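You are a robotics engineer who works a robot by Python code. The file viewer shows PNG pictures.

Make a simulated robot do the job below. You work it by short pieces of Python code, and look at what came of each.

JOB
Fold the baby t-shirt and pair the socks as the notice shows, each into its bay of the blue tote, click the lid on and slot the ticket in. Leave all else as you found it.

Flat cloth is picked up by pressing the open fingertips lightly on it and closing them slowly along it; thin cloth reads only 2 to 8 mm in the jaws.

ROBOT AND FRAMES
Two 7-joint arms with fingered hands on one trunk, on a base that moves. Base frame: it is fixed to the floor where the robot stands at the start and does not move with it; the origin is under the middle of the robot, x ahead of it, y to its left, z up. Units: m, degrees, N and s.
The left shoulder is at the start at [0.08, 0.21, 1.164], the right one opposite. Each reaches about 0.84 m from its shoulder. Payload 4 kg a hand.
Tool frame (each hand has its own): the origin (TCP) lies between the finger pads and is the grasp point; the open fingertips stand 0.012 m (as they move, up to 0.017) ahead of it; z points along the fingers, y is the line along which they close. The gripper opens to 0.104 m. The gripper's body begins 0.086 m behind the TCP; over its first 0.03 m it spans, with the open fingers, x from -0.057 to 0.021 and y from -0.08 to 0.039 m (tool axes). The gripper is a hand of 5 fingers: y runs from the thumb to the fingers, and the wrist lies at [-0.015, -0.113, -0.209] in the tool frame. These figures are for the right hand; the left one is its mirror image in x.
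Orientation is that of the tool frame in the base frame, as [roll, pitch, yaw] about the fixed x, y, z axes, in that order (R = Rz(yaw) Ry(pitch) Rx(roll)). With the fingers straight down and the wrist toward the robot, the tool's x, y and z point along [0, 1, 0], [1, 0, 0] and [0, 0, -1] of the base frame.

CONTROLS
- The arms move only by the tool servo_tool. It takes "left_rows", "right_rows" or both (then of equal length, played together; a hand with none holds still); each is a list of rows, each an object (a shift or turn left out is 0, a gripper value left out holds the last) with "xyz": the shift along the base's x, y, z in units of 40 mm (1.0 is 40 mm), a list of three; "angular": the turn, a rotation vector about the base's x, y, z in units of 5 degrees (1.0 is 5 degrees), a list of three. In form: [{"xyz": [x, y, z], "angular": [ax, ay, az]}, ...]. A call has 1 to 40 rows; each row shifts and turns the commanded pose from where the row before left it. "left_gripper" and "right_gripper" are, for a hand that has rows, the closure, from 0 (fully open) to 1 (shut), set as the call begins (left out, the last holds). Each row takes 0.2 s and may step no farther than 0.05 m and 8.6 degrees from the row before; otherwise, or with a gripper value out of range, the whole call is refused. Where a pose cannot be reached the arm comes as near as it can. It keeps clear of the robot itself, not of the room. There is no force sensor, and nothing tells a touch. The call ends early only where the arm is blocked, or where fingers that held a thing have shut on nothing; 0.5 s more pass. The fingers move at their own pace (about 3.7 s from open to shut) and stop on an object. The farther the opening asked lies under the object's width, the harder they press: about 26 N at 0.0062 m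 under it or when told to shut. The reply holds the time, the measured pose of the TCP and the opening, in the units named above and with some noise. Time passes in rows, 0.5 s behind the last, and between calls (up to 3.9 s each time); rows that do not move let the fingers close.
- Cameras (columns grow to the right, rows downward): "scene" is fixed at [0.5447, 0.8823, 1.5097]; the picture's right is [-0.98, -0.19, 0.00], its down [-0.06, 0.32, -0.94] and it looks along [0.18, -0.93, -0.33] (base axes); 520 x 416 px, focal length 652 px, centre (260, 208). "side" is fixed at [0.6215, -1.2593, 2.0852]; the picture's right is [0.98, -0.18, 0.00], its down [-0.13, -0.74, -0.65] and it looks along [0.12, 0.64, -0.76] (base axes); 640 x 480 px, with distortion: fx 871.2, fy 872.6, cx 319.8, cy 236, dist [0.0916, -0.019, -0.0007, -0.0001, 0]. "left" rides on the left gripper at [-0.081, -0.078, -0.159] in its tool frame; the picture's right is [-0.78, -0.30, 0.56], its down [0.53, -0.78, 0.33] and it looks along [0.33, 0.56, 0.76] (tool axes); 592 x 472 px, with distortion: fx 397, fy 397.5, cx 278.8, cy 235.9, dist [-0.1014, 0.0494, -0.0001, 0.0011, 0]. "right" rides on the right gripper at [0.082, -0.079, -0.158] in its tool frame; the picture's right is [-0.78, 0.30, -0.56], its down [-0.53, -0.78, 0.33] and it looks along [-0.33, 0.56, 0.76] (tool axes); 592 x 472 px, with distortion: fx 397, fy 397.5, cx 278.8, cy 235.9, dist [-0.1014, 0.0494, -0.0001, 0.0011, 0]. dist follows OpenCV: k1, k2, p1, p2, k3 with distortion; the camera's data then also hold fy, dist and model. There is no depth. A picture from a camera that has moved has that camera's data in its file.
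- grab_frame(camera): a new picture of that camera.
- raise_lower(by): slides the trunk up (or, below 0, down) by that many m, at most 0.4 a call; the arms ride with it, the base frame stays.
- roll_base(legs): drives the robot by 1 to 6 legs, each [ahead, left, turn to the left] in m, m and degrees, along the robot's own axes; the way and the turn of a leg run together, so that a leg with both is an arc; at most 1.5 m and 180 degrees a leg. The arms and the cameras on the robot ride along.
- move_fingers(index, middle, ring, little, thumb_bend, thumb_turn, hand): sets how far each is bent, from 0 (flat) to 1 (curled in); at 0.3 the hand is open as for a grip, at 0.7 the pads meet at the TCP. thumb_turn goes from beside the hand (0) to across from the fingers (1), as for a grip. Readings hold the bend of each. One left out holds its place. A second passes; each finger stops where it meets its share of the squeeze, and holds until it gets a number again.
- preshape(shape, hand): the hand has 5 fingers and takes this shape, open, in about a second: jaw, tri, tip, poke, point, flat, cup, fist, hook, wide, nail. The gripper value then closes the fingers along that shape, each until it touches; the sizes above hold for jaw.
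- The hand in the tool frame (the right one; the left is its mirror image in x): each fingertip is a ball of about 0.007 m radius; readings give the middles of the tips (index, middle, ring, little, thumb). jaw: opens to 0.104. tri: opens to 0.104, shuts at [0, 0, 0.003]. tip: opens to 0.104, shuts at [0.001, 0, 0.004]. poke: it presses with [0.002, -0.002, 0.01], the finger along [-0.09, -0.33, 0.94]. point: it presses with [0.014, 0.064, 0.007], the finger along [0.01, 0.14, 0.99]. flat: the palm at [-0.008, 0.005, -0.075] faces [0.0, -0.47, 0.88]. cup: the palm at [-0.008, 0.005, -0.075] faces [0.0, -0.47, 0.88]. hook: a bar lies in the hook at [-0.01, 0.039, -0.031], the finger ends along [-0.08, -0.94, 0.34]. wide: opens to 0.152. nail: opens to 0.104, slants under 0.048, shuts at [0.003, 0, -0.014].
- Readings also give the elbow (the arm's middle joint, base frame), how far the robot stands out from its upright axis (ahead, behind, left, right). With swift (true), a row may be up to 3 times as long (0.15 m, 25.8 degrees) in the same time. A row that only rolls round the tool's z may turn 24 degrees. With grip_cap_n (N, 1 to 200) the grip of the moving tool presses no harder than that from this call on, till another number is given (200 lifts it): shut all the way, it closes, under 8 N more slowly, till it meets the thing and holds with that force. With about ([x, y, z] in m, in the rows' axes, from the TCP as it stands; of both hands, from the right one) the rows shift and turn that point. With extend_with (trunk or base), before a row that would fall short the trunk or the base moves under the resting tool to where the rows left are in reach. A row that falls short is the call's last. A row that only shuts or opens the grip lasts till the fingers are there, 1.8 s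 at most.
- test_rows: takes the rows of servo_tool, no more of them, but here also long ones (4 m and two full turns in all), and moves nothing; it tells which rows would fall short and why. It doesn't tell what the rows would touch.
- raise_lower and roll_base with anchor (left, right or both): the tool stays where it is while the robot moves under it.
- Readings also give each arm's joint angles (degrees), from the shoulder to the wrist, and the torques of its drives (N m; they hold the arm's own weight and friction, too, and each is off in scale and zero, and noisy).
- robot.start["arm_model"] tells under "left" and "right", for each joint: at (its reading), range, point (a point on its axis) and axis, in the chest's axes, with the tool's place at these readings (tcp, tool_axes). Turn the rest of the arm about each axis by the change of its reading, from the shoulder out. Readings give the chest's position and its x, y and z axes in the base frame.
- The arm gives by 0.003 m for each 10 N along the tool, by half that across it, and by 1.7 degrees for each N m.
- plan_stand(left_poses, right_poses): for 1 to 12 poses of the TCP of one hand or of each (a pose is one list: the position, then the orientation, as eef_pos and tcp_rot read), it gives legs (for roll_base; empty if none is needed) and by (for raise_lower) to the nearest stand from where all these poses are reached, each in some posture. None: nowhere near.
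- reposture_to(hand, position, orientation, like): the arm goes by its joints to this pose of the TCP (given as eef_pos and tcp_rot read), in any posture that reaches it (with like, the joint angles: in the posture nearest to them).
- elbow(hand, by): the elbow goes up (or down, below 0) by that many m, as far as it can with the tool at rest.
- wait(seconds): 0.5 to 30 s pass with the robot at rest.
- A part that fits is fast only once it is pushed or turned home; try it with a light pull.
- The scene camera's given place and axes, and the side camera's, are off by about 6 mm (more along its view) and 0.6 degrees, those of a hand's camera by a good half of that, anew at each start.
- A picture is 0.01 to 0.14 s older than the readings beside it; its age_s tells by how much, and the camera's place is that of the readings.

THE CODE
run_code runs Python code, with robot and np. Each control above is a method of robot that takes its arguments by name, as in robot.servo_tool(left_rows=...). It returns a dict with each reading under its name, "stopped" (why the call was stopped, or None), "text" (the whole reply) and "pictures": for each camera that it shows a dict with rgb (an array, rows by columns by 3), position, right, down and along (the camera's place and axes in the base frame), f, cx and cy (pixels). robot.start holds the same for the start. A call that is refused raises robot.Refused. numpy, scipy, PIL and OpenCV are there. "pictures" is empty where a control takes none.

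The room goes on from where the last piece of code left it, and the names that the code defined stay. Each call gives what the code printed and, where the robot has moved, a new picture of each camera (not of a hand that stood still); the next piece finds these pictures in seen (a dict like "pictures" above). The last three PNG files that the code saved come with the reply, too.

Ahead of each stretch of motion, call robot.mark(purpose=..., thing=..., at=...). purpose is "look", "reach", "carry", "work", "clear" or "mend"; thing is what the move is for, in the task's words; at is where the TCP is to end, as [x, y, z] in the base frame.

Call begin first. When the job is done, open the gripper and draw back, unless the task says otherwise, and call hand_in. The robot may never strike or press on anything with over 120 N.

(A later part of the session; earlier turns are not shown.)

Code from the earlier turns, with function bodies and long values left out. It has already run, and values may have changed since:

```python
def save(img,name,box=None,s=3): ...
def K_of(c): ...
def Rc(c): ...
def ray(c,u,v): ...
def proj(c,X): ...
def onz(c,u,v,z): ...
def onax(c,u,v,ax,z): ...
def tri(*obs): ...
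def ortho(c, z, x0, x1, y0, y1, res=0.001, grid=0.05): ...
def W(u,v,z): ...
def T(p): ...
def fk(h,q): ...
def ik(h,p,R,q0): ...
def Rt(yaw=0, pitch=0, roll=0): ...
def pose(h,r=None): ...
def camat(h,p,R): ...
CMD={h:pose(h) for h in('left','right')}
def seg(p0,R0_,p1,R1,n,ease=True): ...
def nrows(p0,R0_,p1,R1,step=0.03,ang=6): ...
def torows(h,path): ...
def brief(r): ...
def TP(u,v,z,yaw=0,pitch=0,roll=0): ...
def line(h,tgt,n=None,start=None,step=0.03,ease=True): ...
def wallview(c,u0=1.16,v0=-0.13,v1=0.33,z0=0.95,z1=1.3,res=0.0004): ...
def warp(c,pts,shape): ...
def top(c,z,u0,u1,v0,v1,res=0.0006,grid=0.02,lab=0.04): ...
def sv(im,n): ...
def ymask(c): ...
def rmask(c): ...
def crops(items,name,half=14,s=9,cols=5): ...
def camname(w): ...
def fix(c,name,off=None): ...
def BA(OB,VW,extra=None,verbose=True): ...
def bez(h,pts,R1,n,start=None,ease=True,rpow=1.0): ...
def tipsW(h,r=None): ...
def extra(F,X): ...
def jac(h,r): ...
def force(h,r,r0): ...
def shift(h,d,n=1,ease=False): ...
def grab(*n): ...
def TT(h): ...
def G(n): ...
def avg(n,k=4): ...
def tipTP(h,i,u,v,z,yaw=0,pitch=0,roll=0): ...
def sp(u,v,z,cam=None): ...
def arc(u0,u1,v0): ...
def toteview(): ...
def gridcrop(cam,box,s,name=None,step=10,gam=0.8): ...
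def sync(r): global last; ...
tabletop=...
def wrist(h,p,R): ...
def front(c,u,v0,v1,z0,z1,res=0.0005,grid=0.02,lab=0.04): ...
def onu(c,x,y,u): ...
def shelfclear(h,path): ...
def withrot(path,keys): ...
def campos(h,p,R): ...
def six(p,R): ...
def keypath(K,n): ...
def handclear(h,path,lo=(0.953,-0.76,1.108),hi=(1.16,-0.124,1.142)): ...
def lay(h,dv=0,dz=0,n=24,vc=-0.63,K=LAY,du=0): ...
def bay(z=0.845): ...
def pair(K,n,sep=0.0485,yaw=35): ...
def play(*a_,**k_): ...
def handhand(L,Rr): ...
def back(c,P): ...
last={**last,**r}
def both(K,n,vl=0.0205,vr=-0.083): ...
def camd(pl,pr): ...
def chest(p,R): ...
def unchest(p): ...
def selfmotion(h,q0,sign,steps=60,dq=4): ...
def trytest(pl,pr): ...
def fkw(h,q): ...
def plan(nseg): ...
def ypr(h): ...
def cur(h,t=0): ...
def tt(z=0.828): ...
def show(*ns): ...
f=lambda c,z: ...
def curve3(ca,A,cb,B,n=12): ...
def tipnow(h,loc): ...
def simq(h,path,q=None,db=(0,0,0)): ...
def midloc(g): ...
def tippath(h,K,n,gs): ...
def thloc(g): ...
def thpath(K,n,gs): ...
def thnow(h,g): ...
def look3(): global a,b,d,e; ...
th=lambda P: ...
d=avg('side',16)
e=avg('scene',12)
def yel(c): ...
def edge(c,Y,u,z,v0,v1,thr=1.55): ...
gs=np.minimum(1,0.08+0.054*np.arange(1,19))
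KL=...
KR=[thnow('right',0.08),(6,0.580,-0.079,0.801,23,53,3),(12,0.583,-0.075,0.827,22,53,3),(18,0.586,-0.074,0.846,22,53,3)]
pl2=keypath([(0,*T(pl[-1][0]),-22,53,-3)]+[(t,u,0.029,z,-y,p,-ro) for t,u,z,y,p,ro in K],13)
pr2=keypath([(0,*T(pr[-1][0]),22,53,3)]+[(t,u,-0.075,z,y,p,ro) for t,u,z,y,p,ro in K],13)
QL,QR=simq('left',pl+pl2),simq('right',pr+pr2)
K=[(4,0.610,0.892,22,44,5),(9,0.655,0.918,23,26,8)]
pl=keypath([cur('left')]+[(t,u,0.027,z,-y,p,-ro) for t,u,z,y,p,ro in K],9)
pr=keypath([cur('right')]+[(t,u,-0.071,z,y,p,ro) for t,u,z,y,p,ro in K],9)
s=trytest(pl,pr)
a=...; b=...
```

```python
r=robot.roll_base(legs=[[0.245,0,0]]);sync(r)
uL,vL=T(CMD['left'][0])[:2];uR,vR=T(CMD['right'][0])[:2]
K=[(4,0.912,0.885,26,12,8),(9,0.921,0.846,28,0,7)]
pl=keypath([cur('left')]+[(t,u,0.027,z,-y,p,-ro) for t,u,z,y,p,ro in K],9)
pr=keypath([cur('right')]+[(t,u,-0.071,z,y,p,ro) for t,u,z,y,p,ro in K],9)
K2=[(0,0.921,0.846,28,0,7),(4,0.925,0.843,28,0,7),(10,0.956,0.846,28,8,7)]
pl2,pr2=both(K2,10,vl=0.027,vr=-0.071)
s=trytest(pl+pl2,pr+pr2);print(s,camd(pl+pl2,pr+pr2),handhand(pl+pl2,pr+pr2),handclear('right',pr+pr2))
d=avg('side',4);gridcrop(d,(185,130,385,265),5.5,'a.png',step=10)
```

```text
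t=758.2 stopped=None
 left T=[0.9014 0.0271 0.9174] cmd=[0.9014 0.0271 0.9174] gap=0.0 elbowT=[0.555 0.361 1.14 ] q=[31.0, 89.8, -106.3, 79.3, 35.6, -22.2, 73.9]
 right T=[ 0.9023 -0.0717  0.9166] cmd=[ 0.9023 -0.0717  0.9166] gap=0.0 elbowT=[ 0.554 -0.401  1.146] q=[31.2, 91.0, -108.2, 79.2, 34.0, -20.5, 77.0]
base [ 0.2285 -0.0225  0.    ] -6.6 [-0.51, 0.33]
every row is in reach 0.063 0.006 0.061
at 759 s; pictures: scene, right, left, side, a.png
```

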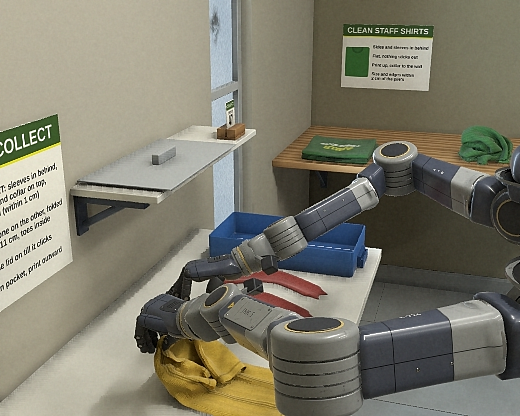

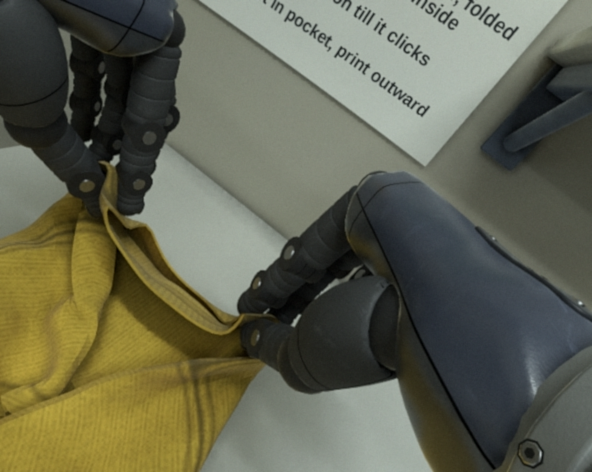

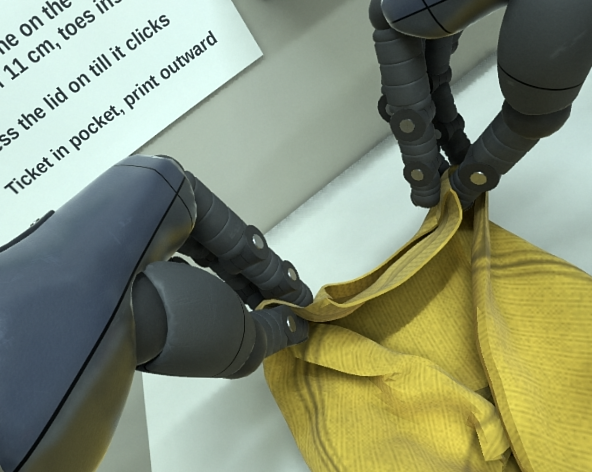

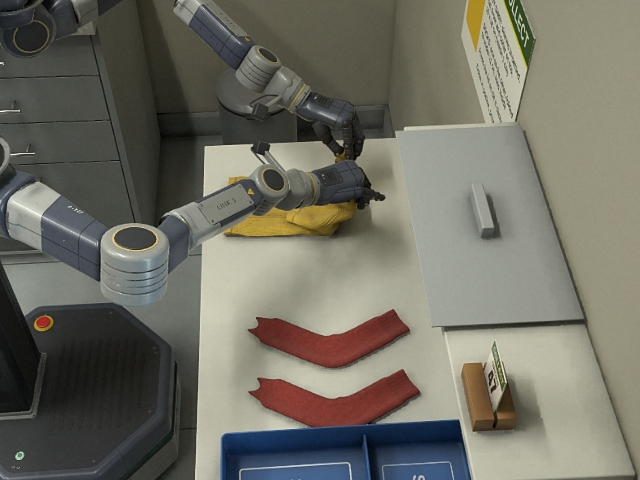

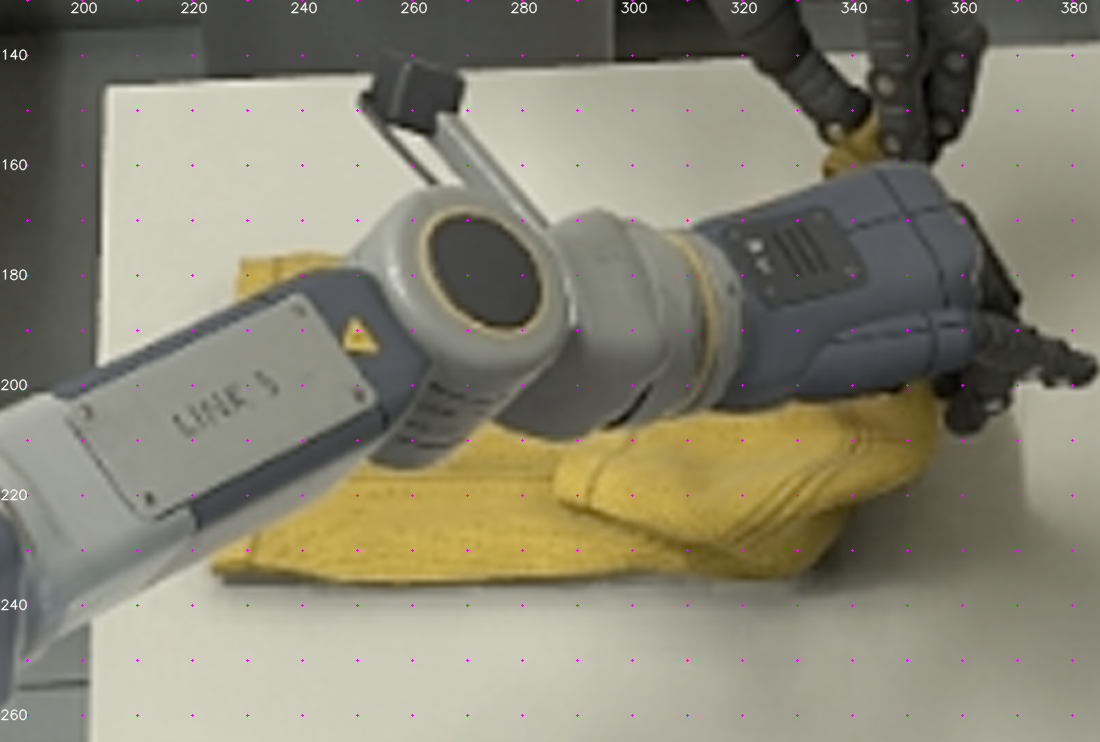

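```python
K=[(5,0.946,0.889,24,18,8),(10,0.971,0.848,26,10,7)]
pl=keypath([cur('left')]+[(t,u,0.029,z,-y,p,-ro) for t,u,z,y,p,ro in K],10)
pr=keypath([cur('right')]+[(t,u,-0.069,z,y,p,ro) for t,u,z,y,p,ro in K],10)
K2=[(0,0.971,0.848,26,10,7),(4,0.976,0.846,26,11,7),(9,1.004,0.849,25,17,7),(13,1.005,0.880,25,20,7)]
pl2,pr2=both(K2,13,vl=0.029,vr=-0.069)
s=trytest(pl+pl2,pr+pr2);print(s,camd(pl+pl2,pr+pr2),handhand(pl+pl2,pr+pr2),handclear('right',pr+pr2))
QL,QR=simq('left',pl+pl2),simq('right',pr+pr2);print(QL[[9,18,22]].round(0))
if 'every' in s and handclear('right',pr+pr2)>0.012:
    robot.mark(purpose="mend",thing="baby t-shirt",at=pr[-1][0].tolist())
    r=play(left=pl,right=pr,quiet=True)
    r=play(left=pl2,right=pr2,lg=0.72,rg=0.72)
    a,b,d=tabletop(0.83)
```

```text
every row is in reach 0.075 0.019 0.058
[[  12.   83. -103.   37.  107.  -30.   -4.    0.]
 [   9.   80.  -98.   30.  109.  -24.  -12.    0.]
 [  12.   83. -101.   36.  107.  -21.   -6.    0.]]
t=767.3 stopped=None
 left T=[1.0045 0.029  0.8809] cmd=[1.005 0.029 0.88 ] gap=0.0297 elbowT=[0.58  0.261 1.029] q=[10.8, 71.1, -63.0, 36.6, 69.9, -33.3, -6.5]
 right T=[ 1.0045 -0.0689  0.8812] cmd=[ 1.005 -0.069  0.88 ] gap=0.0292 elbowT=[ 0.578 -0.295  1.023] q=[10.0, 70.3, -59.4, 36.5, 66.9, -34.5, -7.2]
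at 767 s; pictures: scene, right, left, side, c.png, a.png, b.png
```

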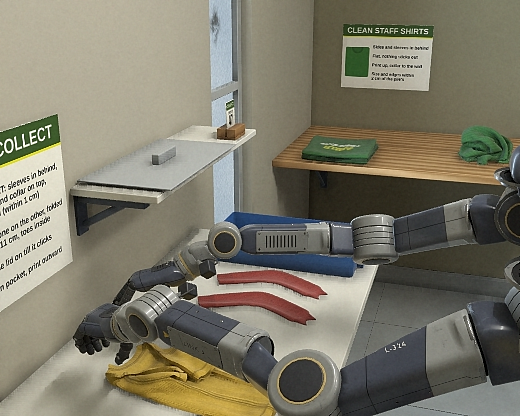

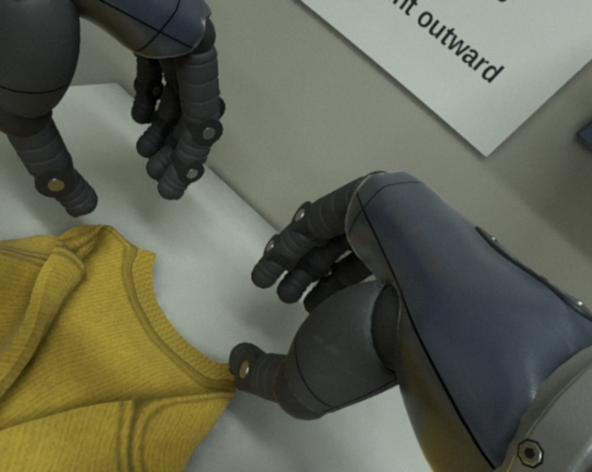

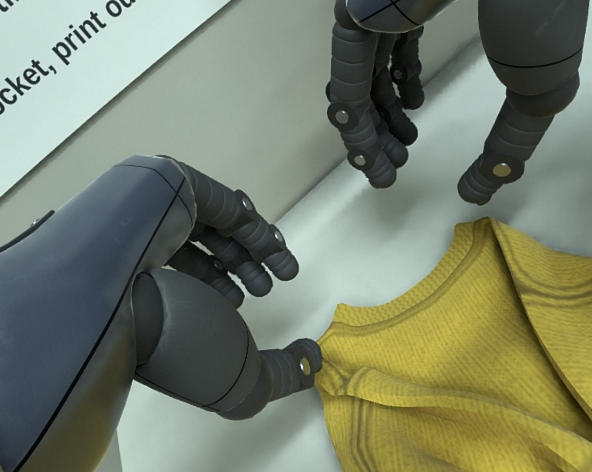

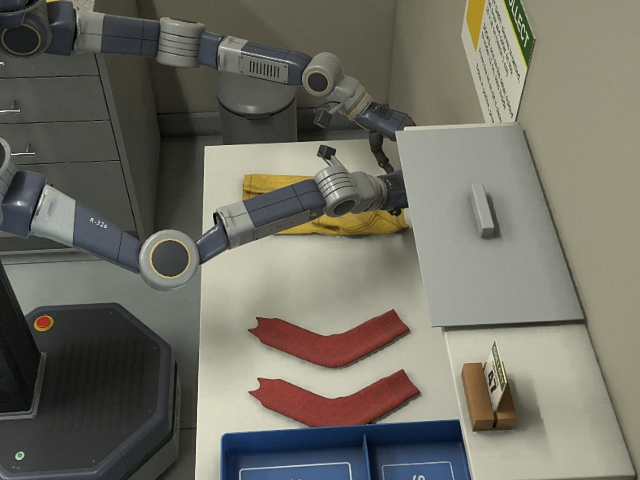

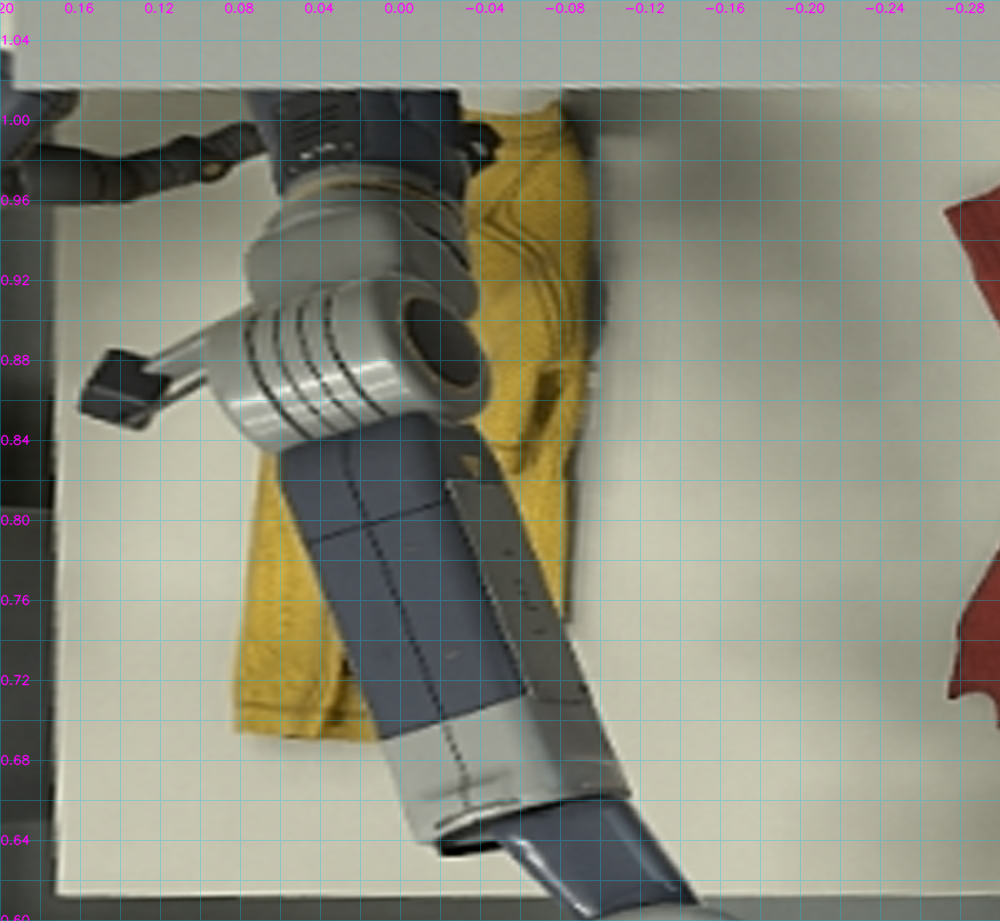

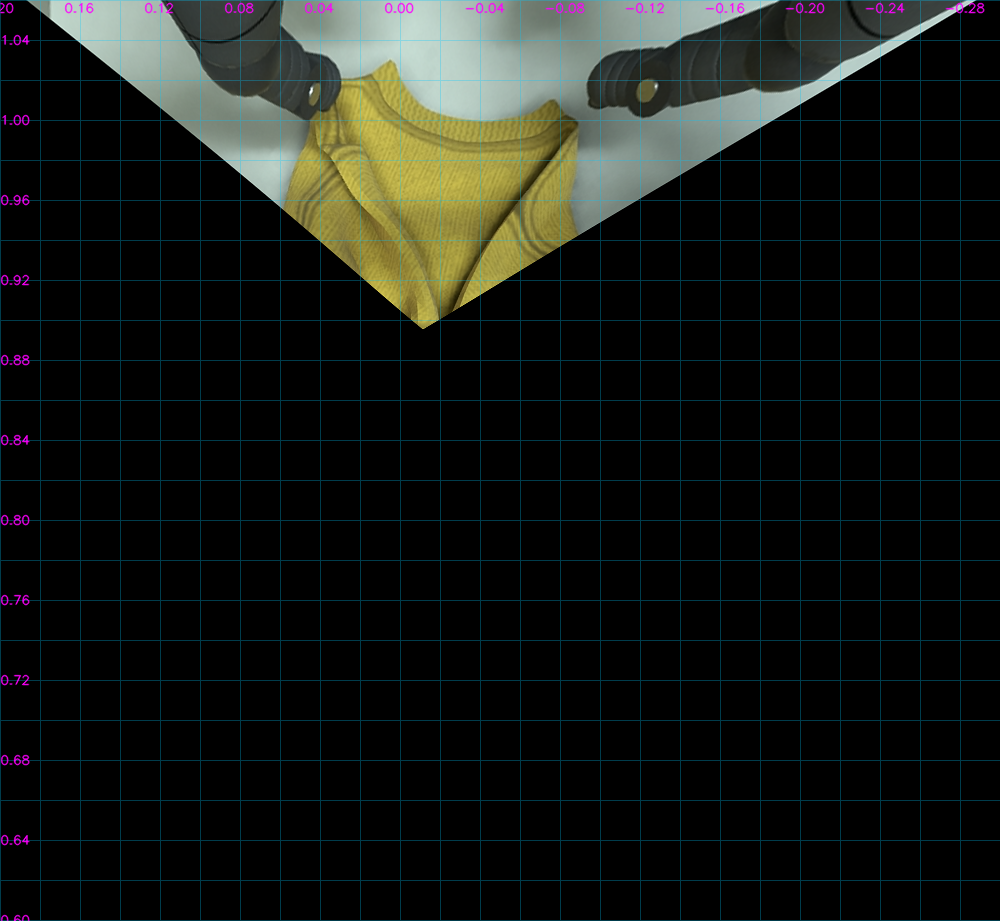

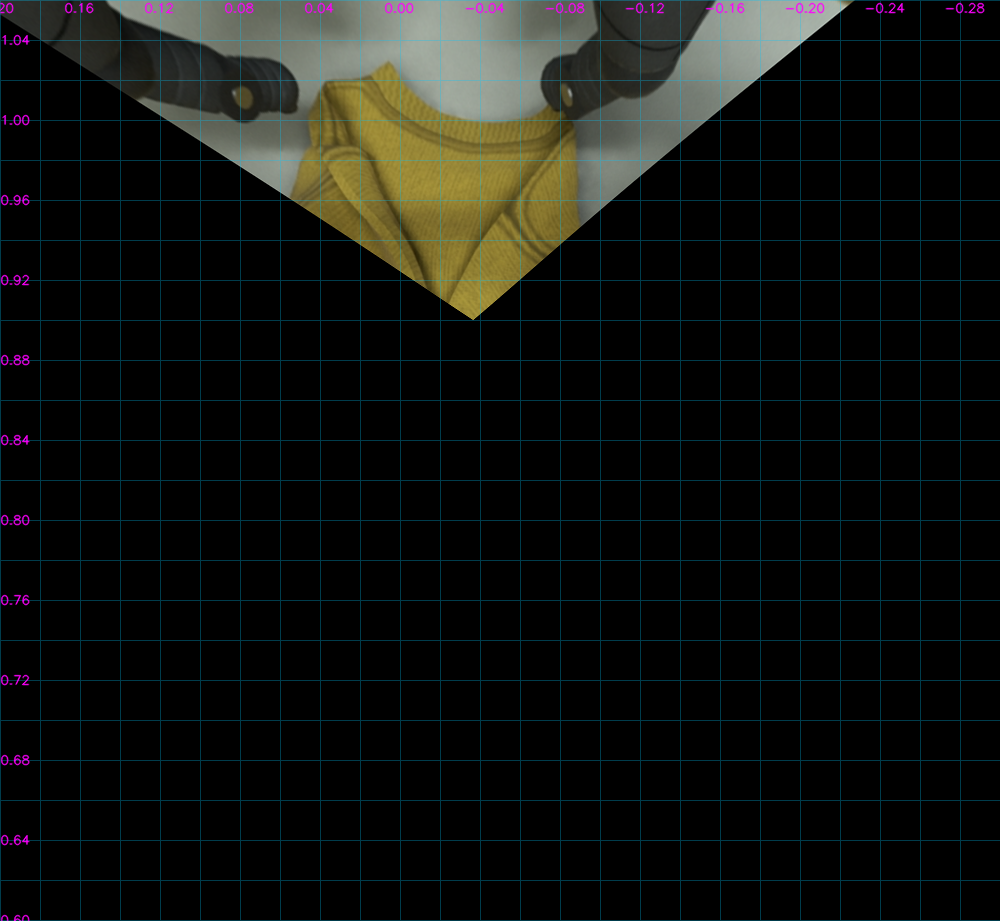

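```python
ql=TP(0.83,0.085,0.935,-55,8,0);qr=TP(0.83,-0.125,0.935,55,8,0)
pl=bez('left',[W(0.95,0.05,0.915),ql[0]],ql[1],12);pr=bez('right',[W(0.95,-0.09,0.915),qr[0]],qr[1],12)
s=trytest(pl,pr);print(s,camd(pl,pr),handhand(pl,pr),handclear('right',pr))
def tabletop(z=0.828):
    a,b,d=avg('left',3),avg('right',3),avg('side',5)
    f=lambda c:top(c,z,0.64,1.05,-0.17,0.16,res=0.0004)
    sv(f(d),'c.png');sv(f(a),'a.png');sv(f(b),'b.png');return a,b,d
if 'every' in s and handclear('right',pr)>0.012:
    robot.mark(purpose="mend",thing="baby t-shirt",at=qr[0].tolist())
    r=play(left=pl,right=pr)
    a,b,d=tabletop(0.83)
```

```text
every row is in reach 0.095 0.039 0.04
t=771.1 stopped=None
 left T=[0.8298 0.0847 0.9353] cmd=[0.83  0.085 0.935] gap=0.0297 elbowT=[0.525 0.368 1.025] q=[35.7, 70.3, -63.7, 75.2, 81.6, -67.2, -25.3]
 right T=[ 0.8289 -0.1251  0.9363] cmd=[ 0.83  -0.125  0.935] gap=0.0292 elbowT=[ 0.522 -0.402  1.016] q=[34.9, 68.6, -60.9, 75.6, 79.1, -69.2, -25.8]
at 771 s; pictures: scene, right, left, side, c.png, a.png, b.png
```

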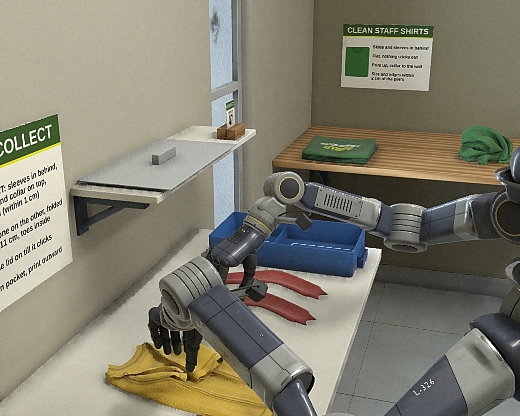

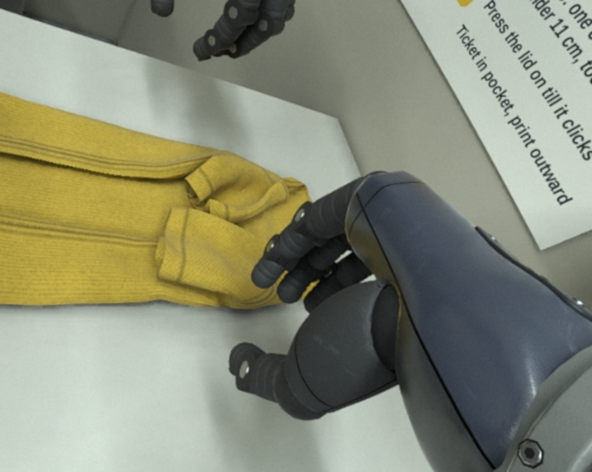

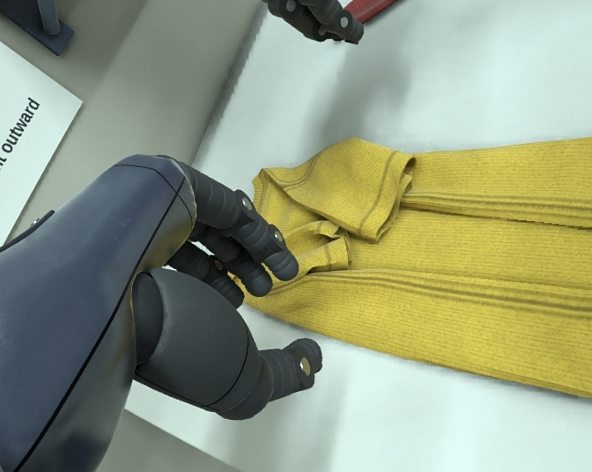

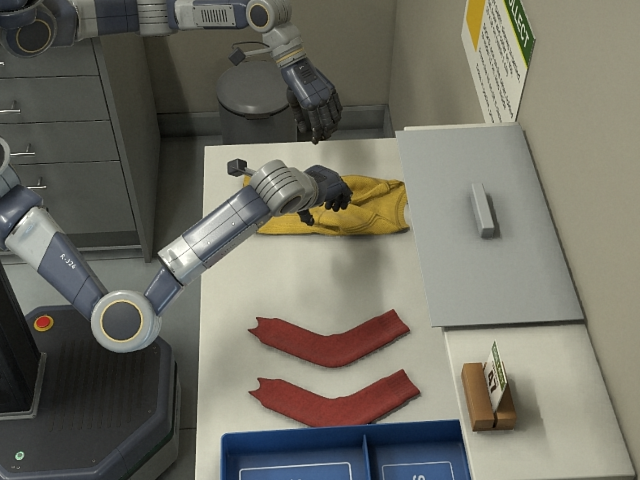

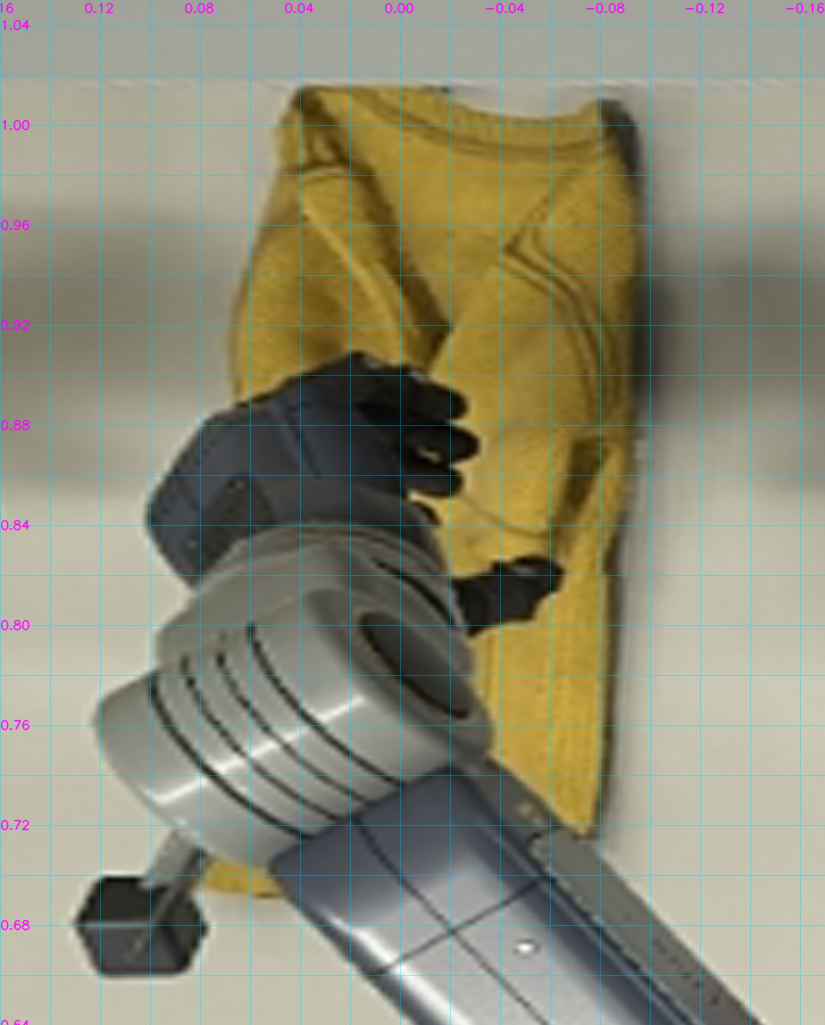

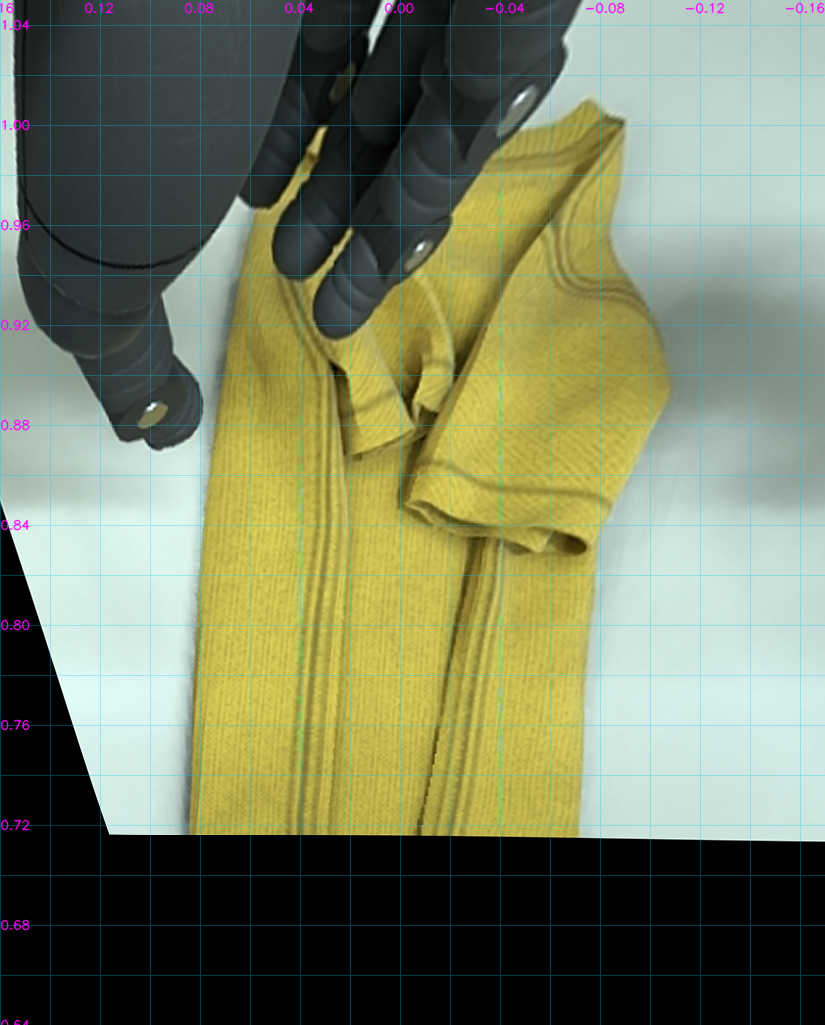

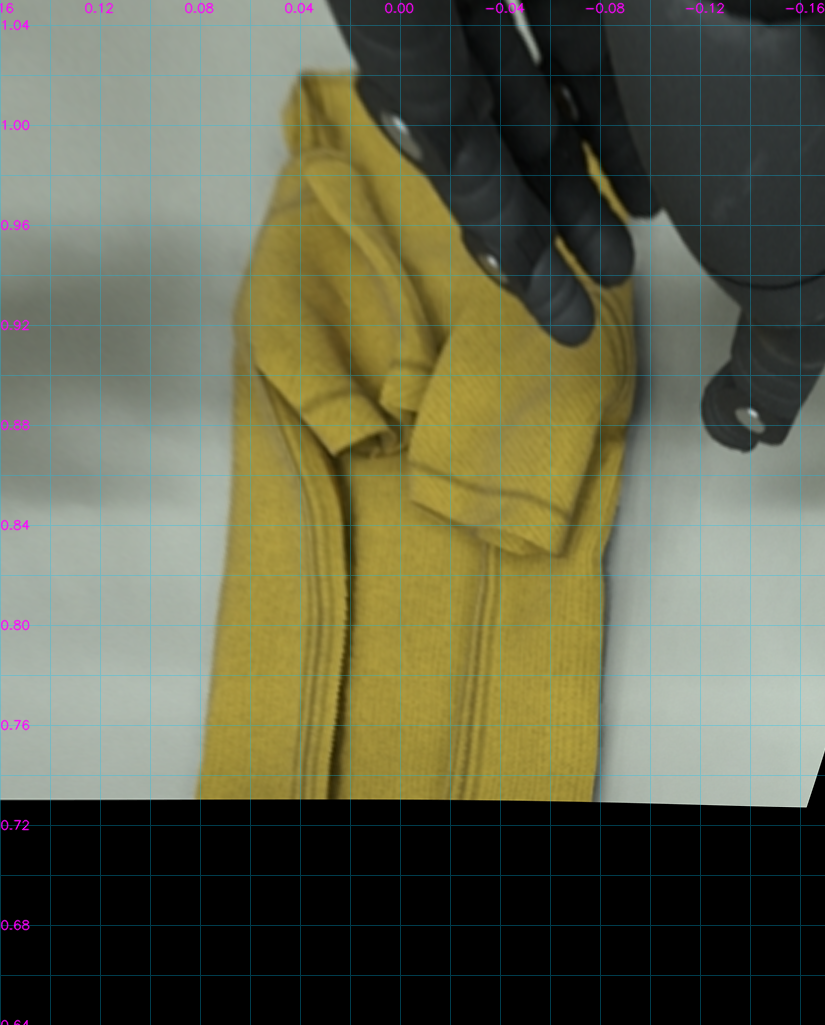

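```python
l0=TP(0.723,0.056,0.8325,-34,2,-4);r0=TP(0.715,-0.046,0.8325,26,2,6)
l1=TP(0.657,0.026,0.8325,-31,2,-5);r1=TP(0.657,-0.076,0.8325,31,2,5)
pl=bez('left',[W(0.735,0.062,0.92),W(0.723,0.056,0.88),l0[0]],l0[1],12);pr=bez('right',[W(0.73,-0.065,0.92),W(0.715,-0.046,0.88),r0[0]],r0[1],12)
pl2=bez('left',[W(0.690,0.033,0.8325),l1[0]],l1[1],10,start=l0);pr2=bez('right',[W(0.686,-0.069,0.8325),r1[0]],r1[1],10,start=r0)
pl3=line('left',TP(0.668,0.034,0.875,-45,3,-3),n=4,start=l1);pr3=line('right',TP(0.672,-0.090,0.880,42,3,3),n=4,start=r1)
PL,PR=pl+pl2+pl3,pr+pr2+pr3
s=trytest(PL,PR);print(s,camd(PL,PR),handhand(PL,PR))
QL,QR=simq('left',PL),simq('right',PR);print(QL[:,1].min(),QR[:,1].min(),QL[21].round(0),QR[21].round(0))
def tt(z=0.828):
    a,b,d=avg('left',3),avg('right',3),avg('side',5)
    f=lambda c:top(c,z,0.59,0.99,-0.22,0.13,res=0.0004)
    sv(f(d),'c.png');sv(f(a),'a.png');sv(f(b),'b.png');return a,b,d
if 'every' in s and camd(PL,PR)>0.05 and QL[:,1].min()>10 and QR[:,1].min()>10:
    robot.mark(purpose="mend",thing="baby t-shirt",at=r1[0].tolist())
    r=play(left=PL,right=PR)
    a,b,d=tt(0.83)
```

```text
every row is in reach 0.069 0.013
46.45860828600036 44.25632551879184 [ 48.  46. -87. 115.  35. -73.  30.   0.] [ 51.  44. -86. 116.  36. -73.  26.   0.]
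t=777.3 stopped=None
 left T=[0.6672 0.0339 0.8758] cmd=[0.668 0.034 0.875] gap=0.0278 elbowT=[0.464 0.389 0.97 ] q=[47.2, 57.4, -81.2, 113.2, 54.8, -69.7, 15.0]
 right T=[ 0.671  -0.0897  0.8809] cmd=[ 0.672 -0.09   0.88 ] gap=0.0286 elbowT=[ 0.454 -0.431  0.966] q=[49.2, 56.6, -79.6, 114.1, 54.3, -71.8, 15.0]
at 777 s; pictures: scene, right, left, side, c.png, a.png, b.png
```

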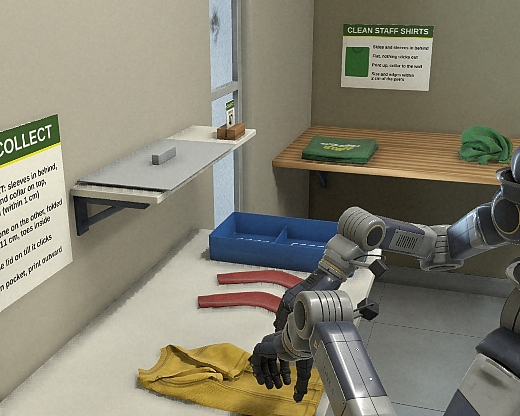

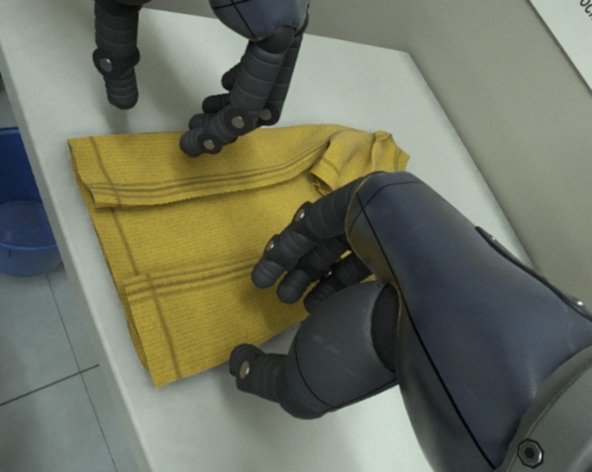

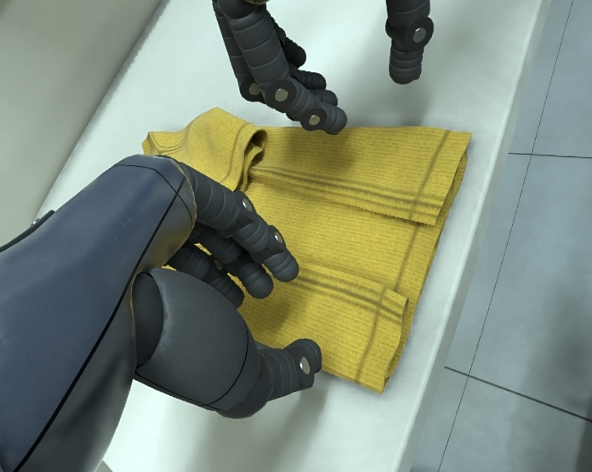

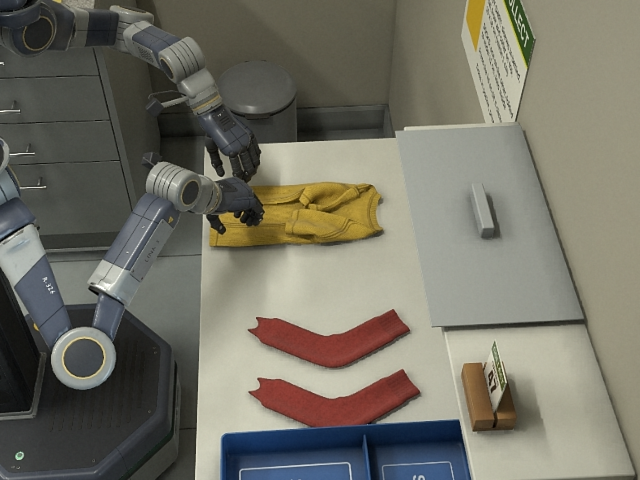

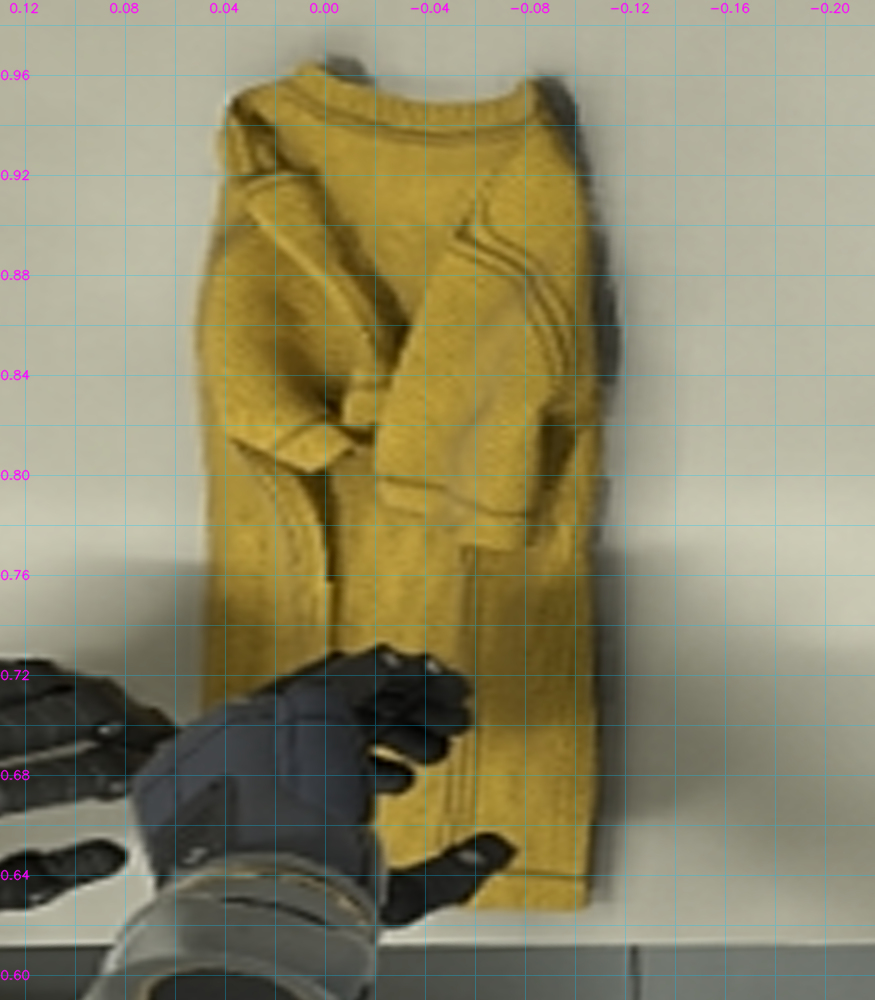

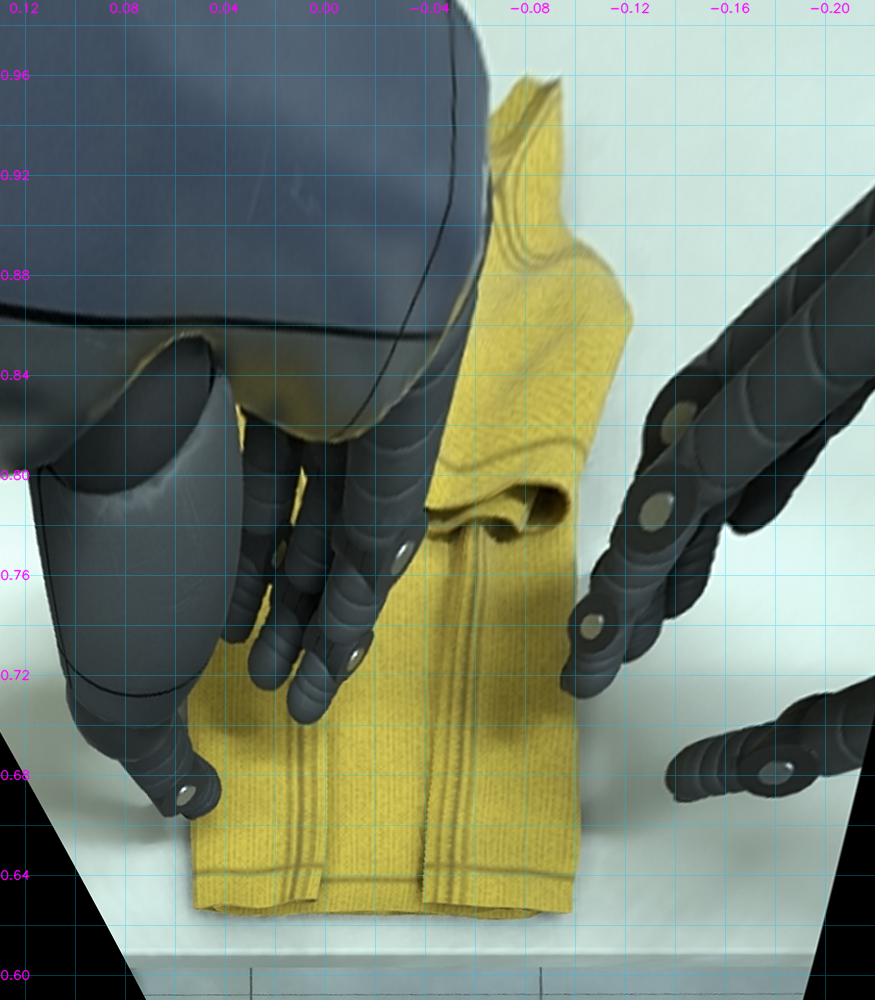

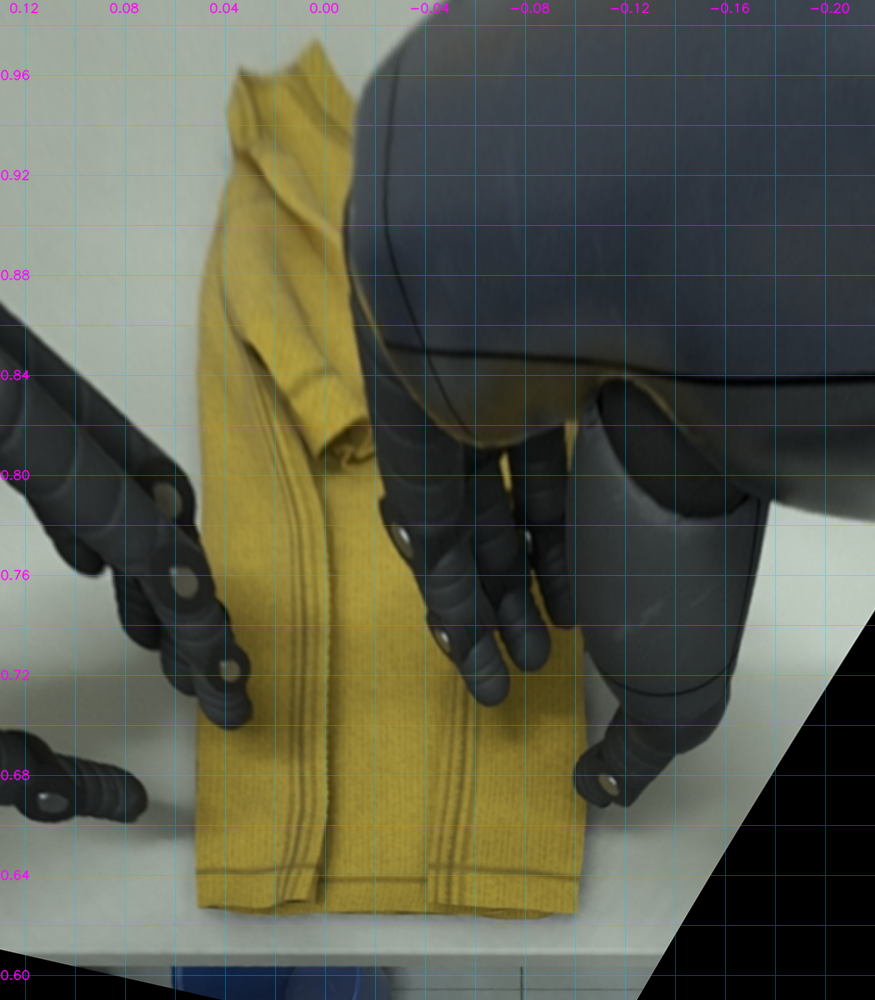

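```python
r00=TP(0.788,-0.056,0.841,4,0,0);r0=TP(0.797,-0.056,0.841,4,0,0)
lw=TP(0.678,0.115,0.885,-88,3,0)
pr=bez('right',[W(0.72,-0.09,0.905),W(0.788,-0.056,0.905),r00[0]],r00[1],14,rpow=0.7)
pl=line('left',lw,n=8)+[lw]*6
s=trytest(pl,pr);print(s,camd(pl,pr),handhand(pl,pr))
if 'every' in s and camd(pl,pr)>0.05 and handhand(pl,pr)>0:
    robot.mark(purpose="mend",thing="baby t-shirt",at=r0[0].tolist())
    r=play(left=pl,right=pr,lg=0.72,rg=0.72)
    b0=avg('right',3)
    r=play(right=line('right',r0,n=4,ease=False)+[r0]*3,rg=1)
    b=avg('right',3)
    save(np.hstack([b0['rgb'][160:460,80:380],b['rgb'][160:460,80:380]]),'c.png',None,2.5)
```

```text
every row is in reach 0.147 0.034
t=780.7 stopped=None
 left T=[0.6774 0.1154 0.886 ] cmd=[0.678 0.115 0.885] gap=0.0278 elbowT=[0.456 0.414 0.999] q=[52.3, 64.3, -73.8, 93.3, 96.0, -81.0, -52.1]
 right T=[ 0.7875 -0.0556  0.8419] cmd=[ 0.788 -0.056  0.841] gap=0.0286 elbowT=[ 0.542 -0.34   0.983] q=[20.9, 60.7, -75.7, 88.1, 28.8, -80.2, 55.5]
t=782.6 stopped=None
 left T=[0.6775 0.1155 0.8858] cmd=[0.678 0.115 0.885] gap=0.0278 elbowT=[0.456 0.414 0.999] q=[52.3, 64.3, -73.8, 93.3, 96.0, -81.0, -52.1]
 right T=[ 0.7955 -0.055   0.8418] cmd=[ 0.797 -0.056  0.841] gap=0.0 elbowT=[ 0.544 -0.337  0.985] q=[20.1, 61.2, -75.1, 86.1, 29.3, -79.3, 54.7]
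at 783 s; pictures: scene, right, left, side, c.png
```

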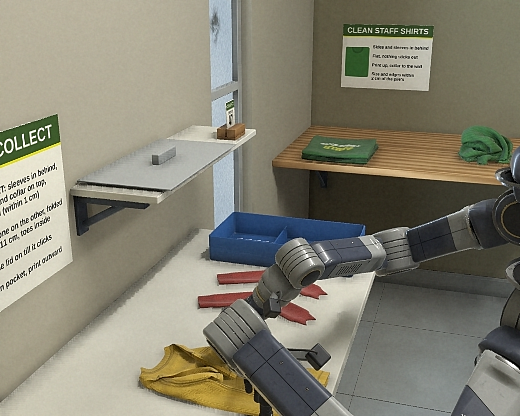

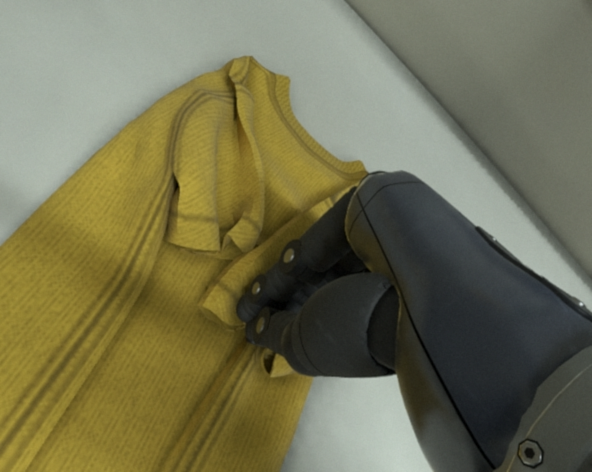

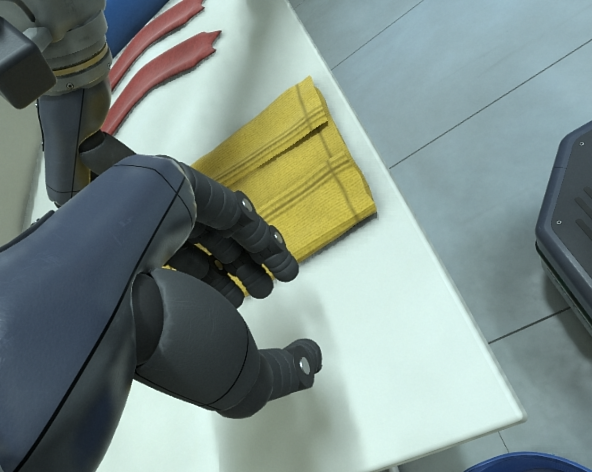

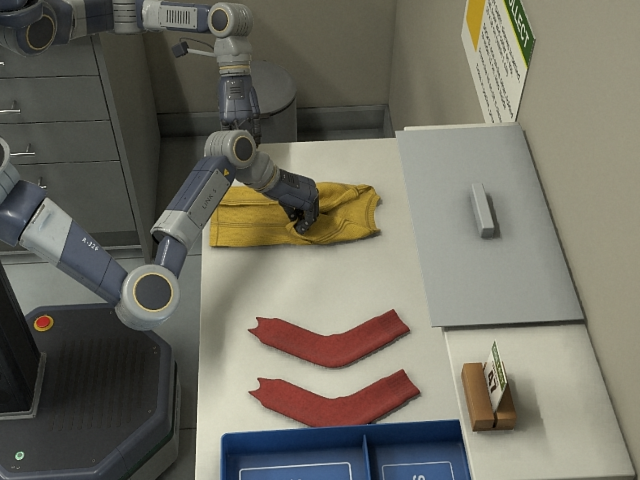

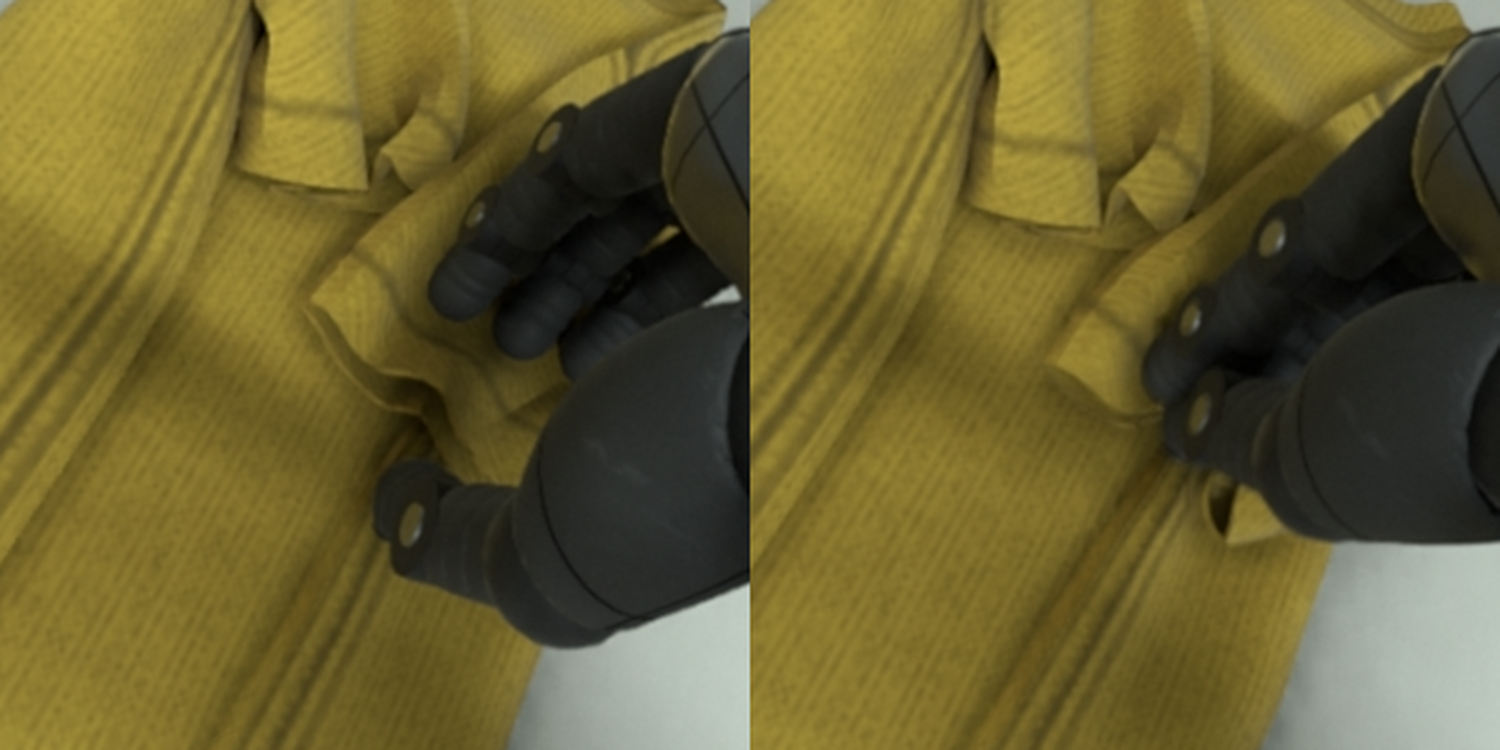

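```python
r1=TP(0.815,-0.072,0.888,10,2,0)
r=play(right=bez('right',[W(0.797,-0.056,0.868),r1[0]],r1[1],7))
b=avg('right',3);d=avg('side',4)
save(b['rgb'],'c.png',(60,100,420,460),2.5);gridcrop(d,(255,165,385,260),8,'b.png',step=10)
```

```text
t=784.5 stopped=None
 left T=[0.6775 0.1154 0.8856] cmd=[0.678 0.115 0.885] gap=0.0278 elbowT=[0.456 0.414 0.999] q=[52.4, 64.1, -74.0, 93.3, 95.9, -80.9, -52.3]
 right T=[ 0.8135 -0.0721  0.8878] cmd=[ 0.815 -0.072  0.888] gap=0.0 elbowT=[ 0.548 -0.356  1.007] q=[23.5, 65.9, -71.6, 86.8, 36.6, -77.4, 44.8]
at 785 s; pictures: scene, right, side, c.png, b.png
```

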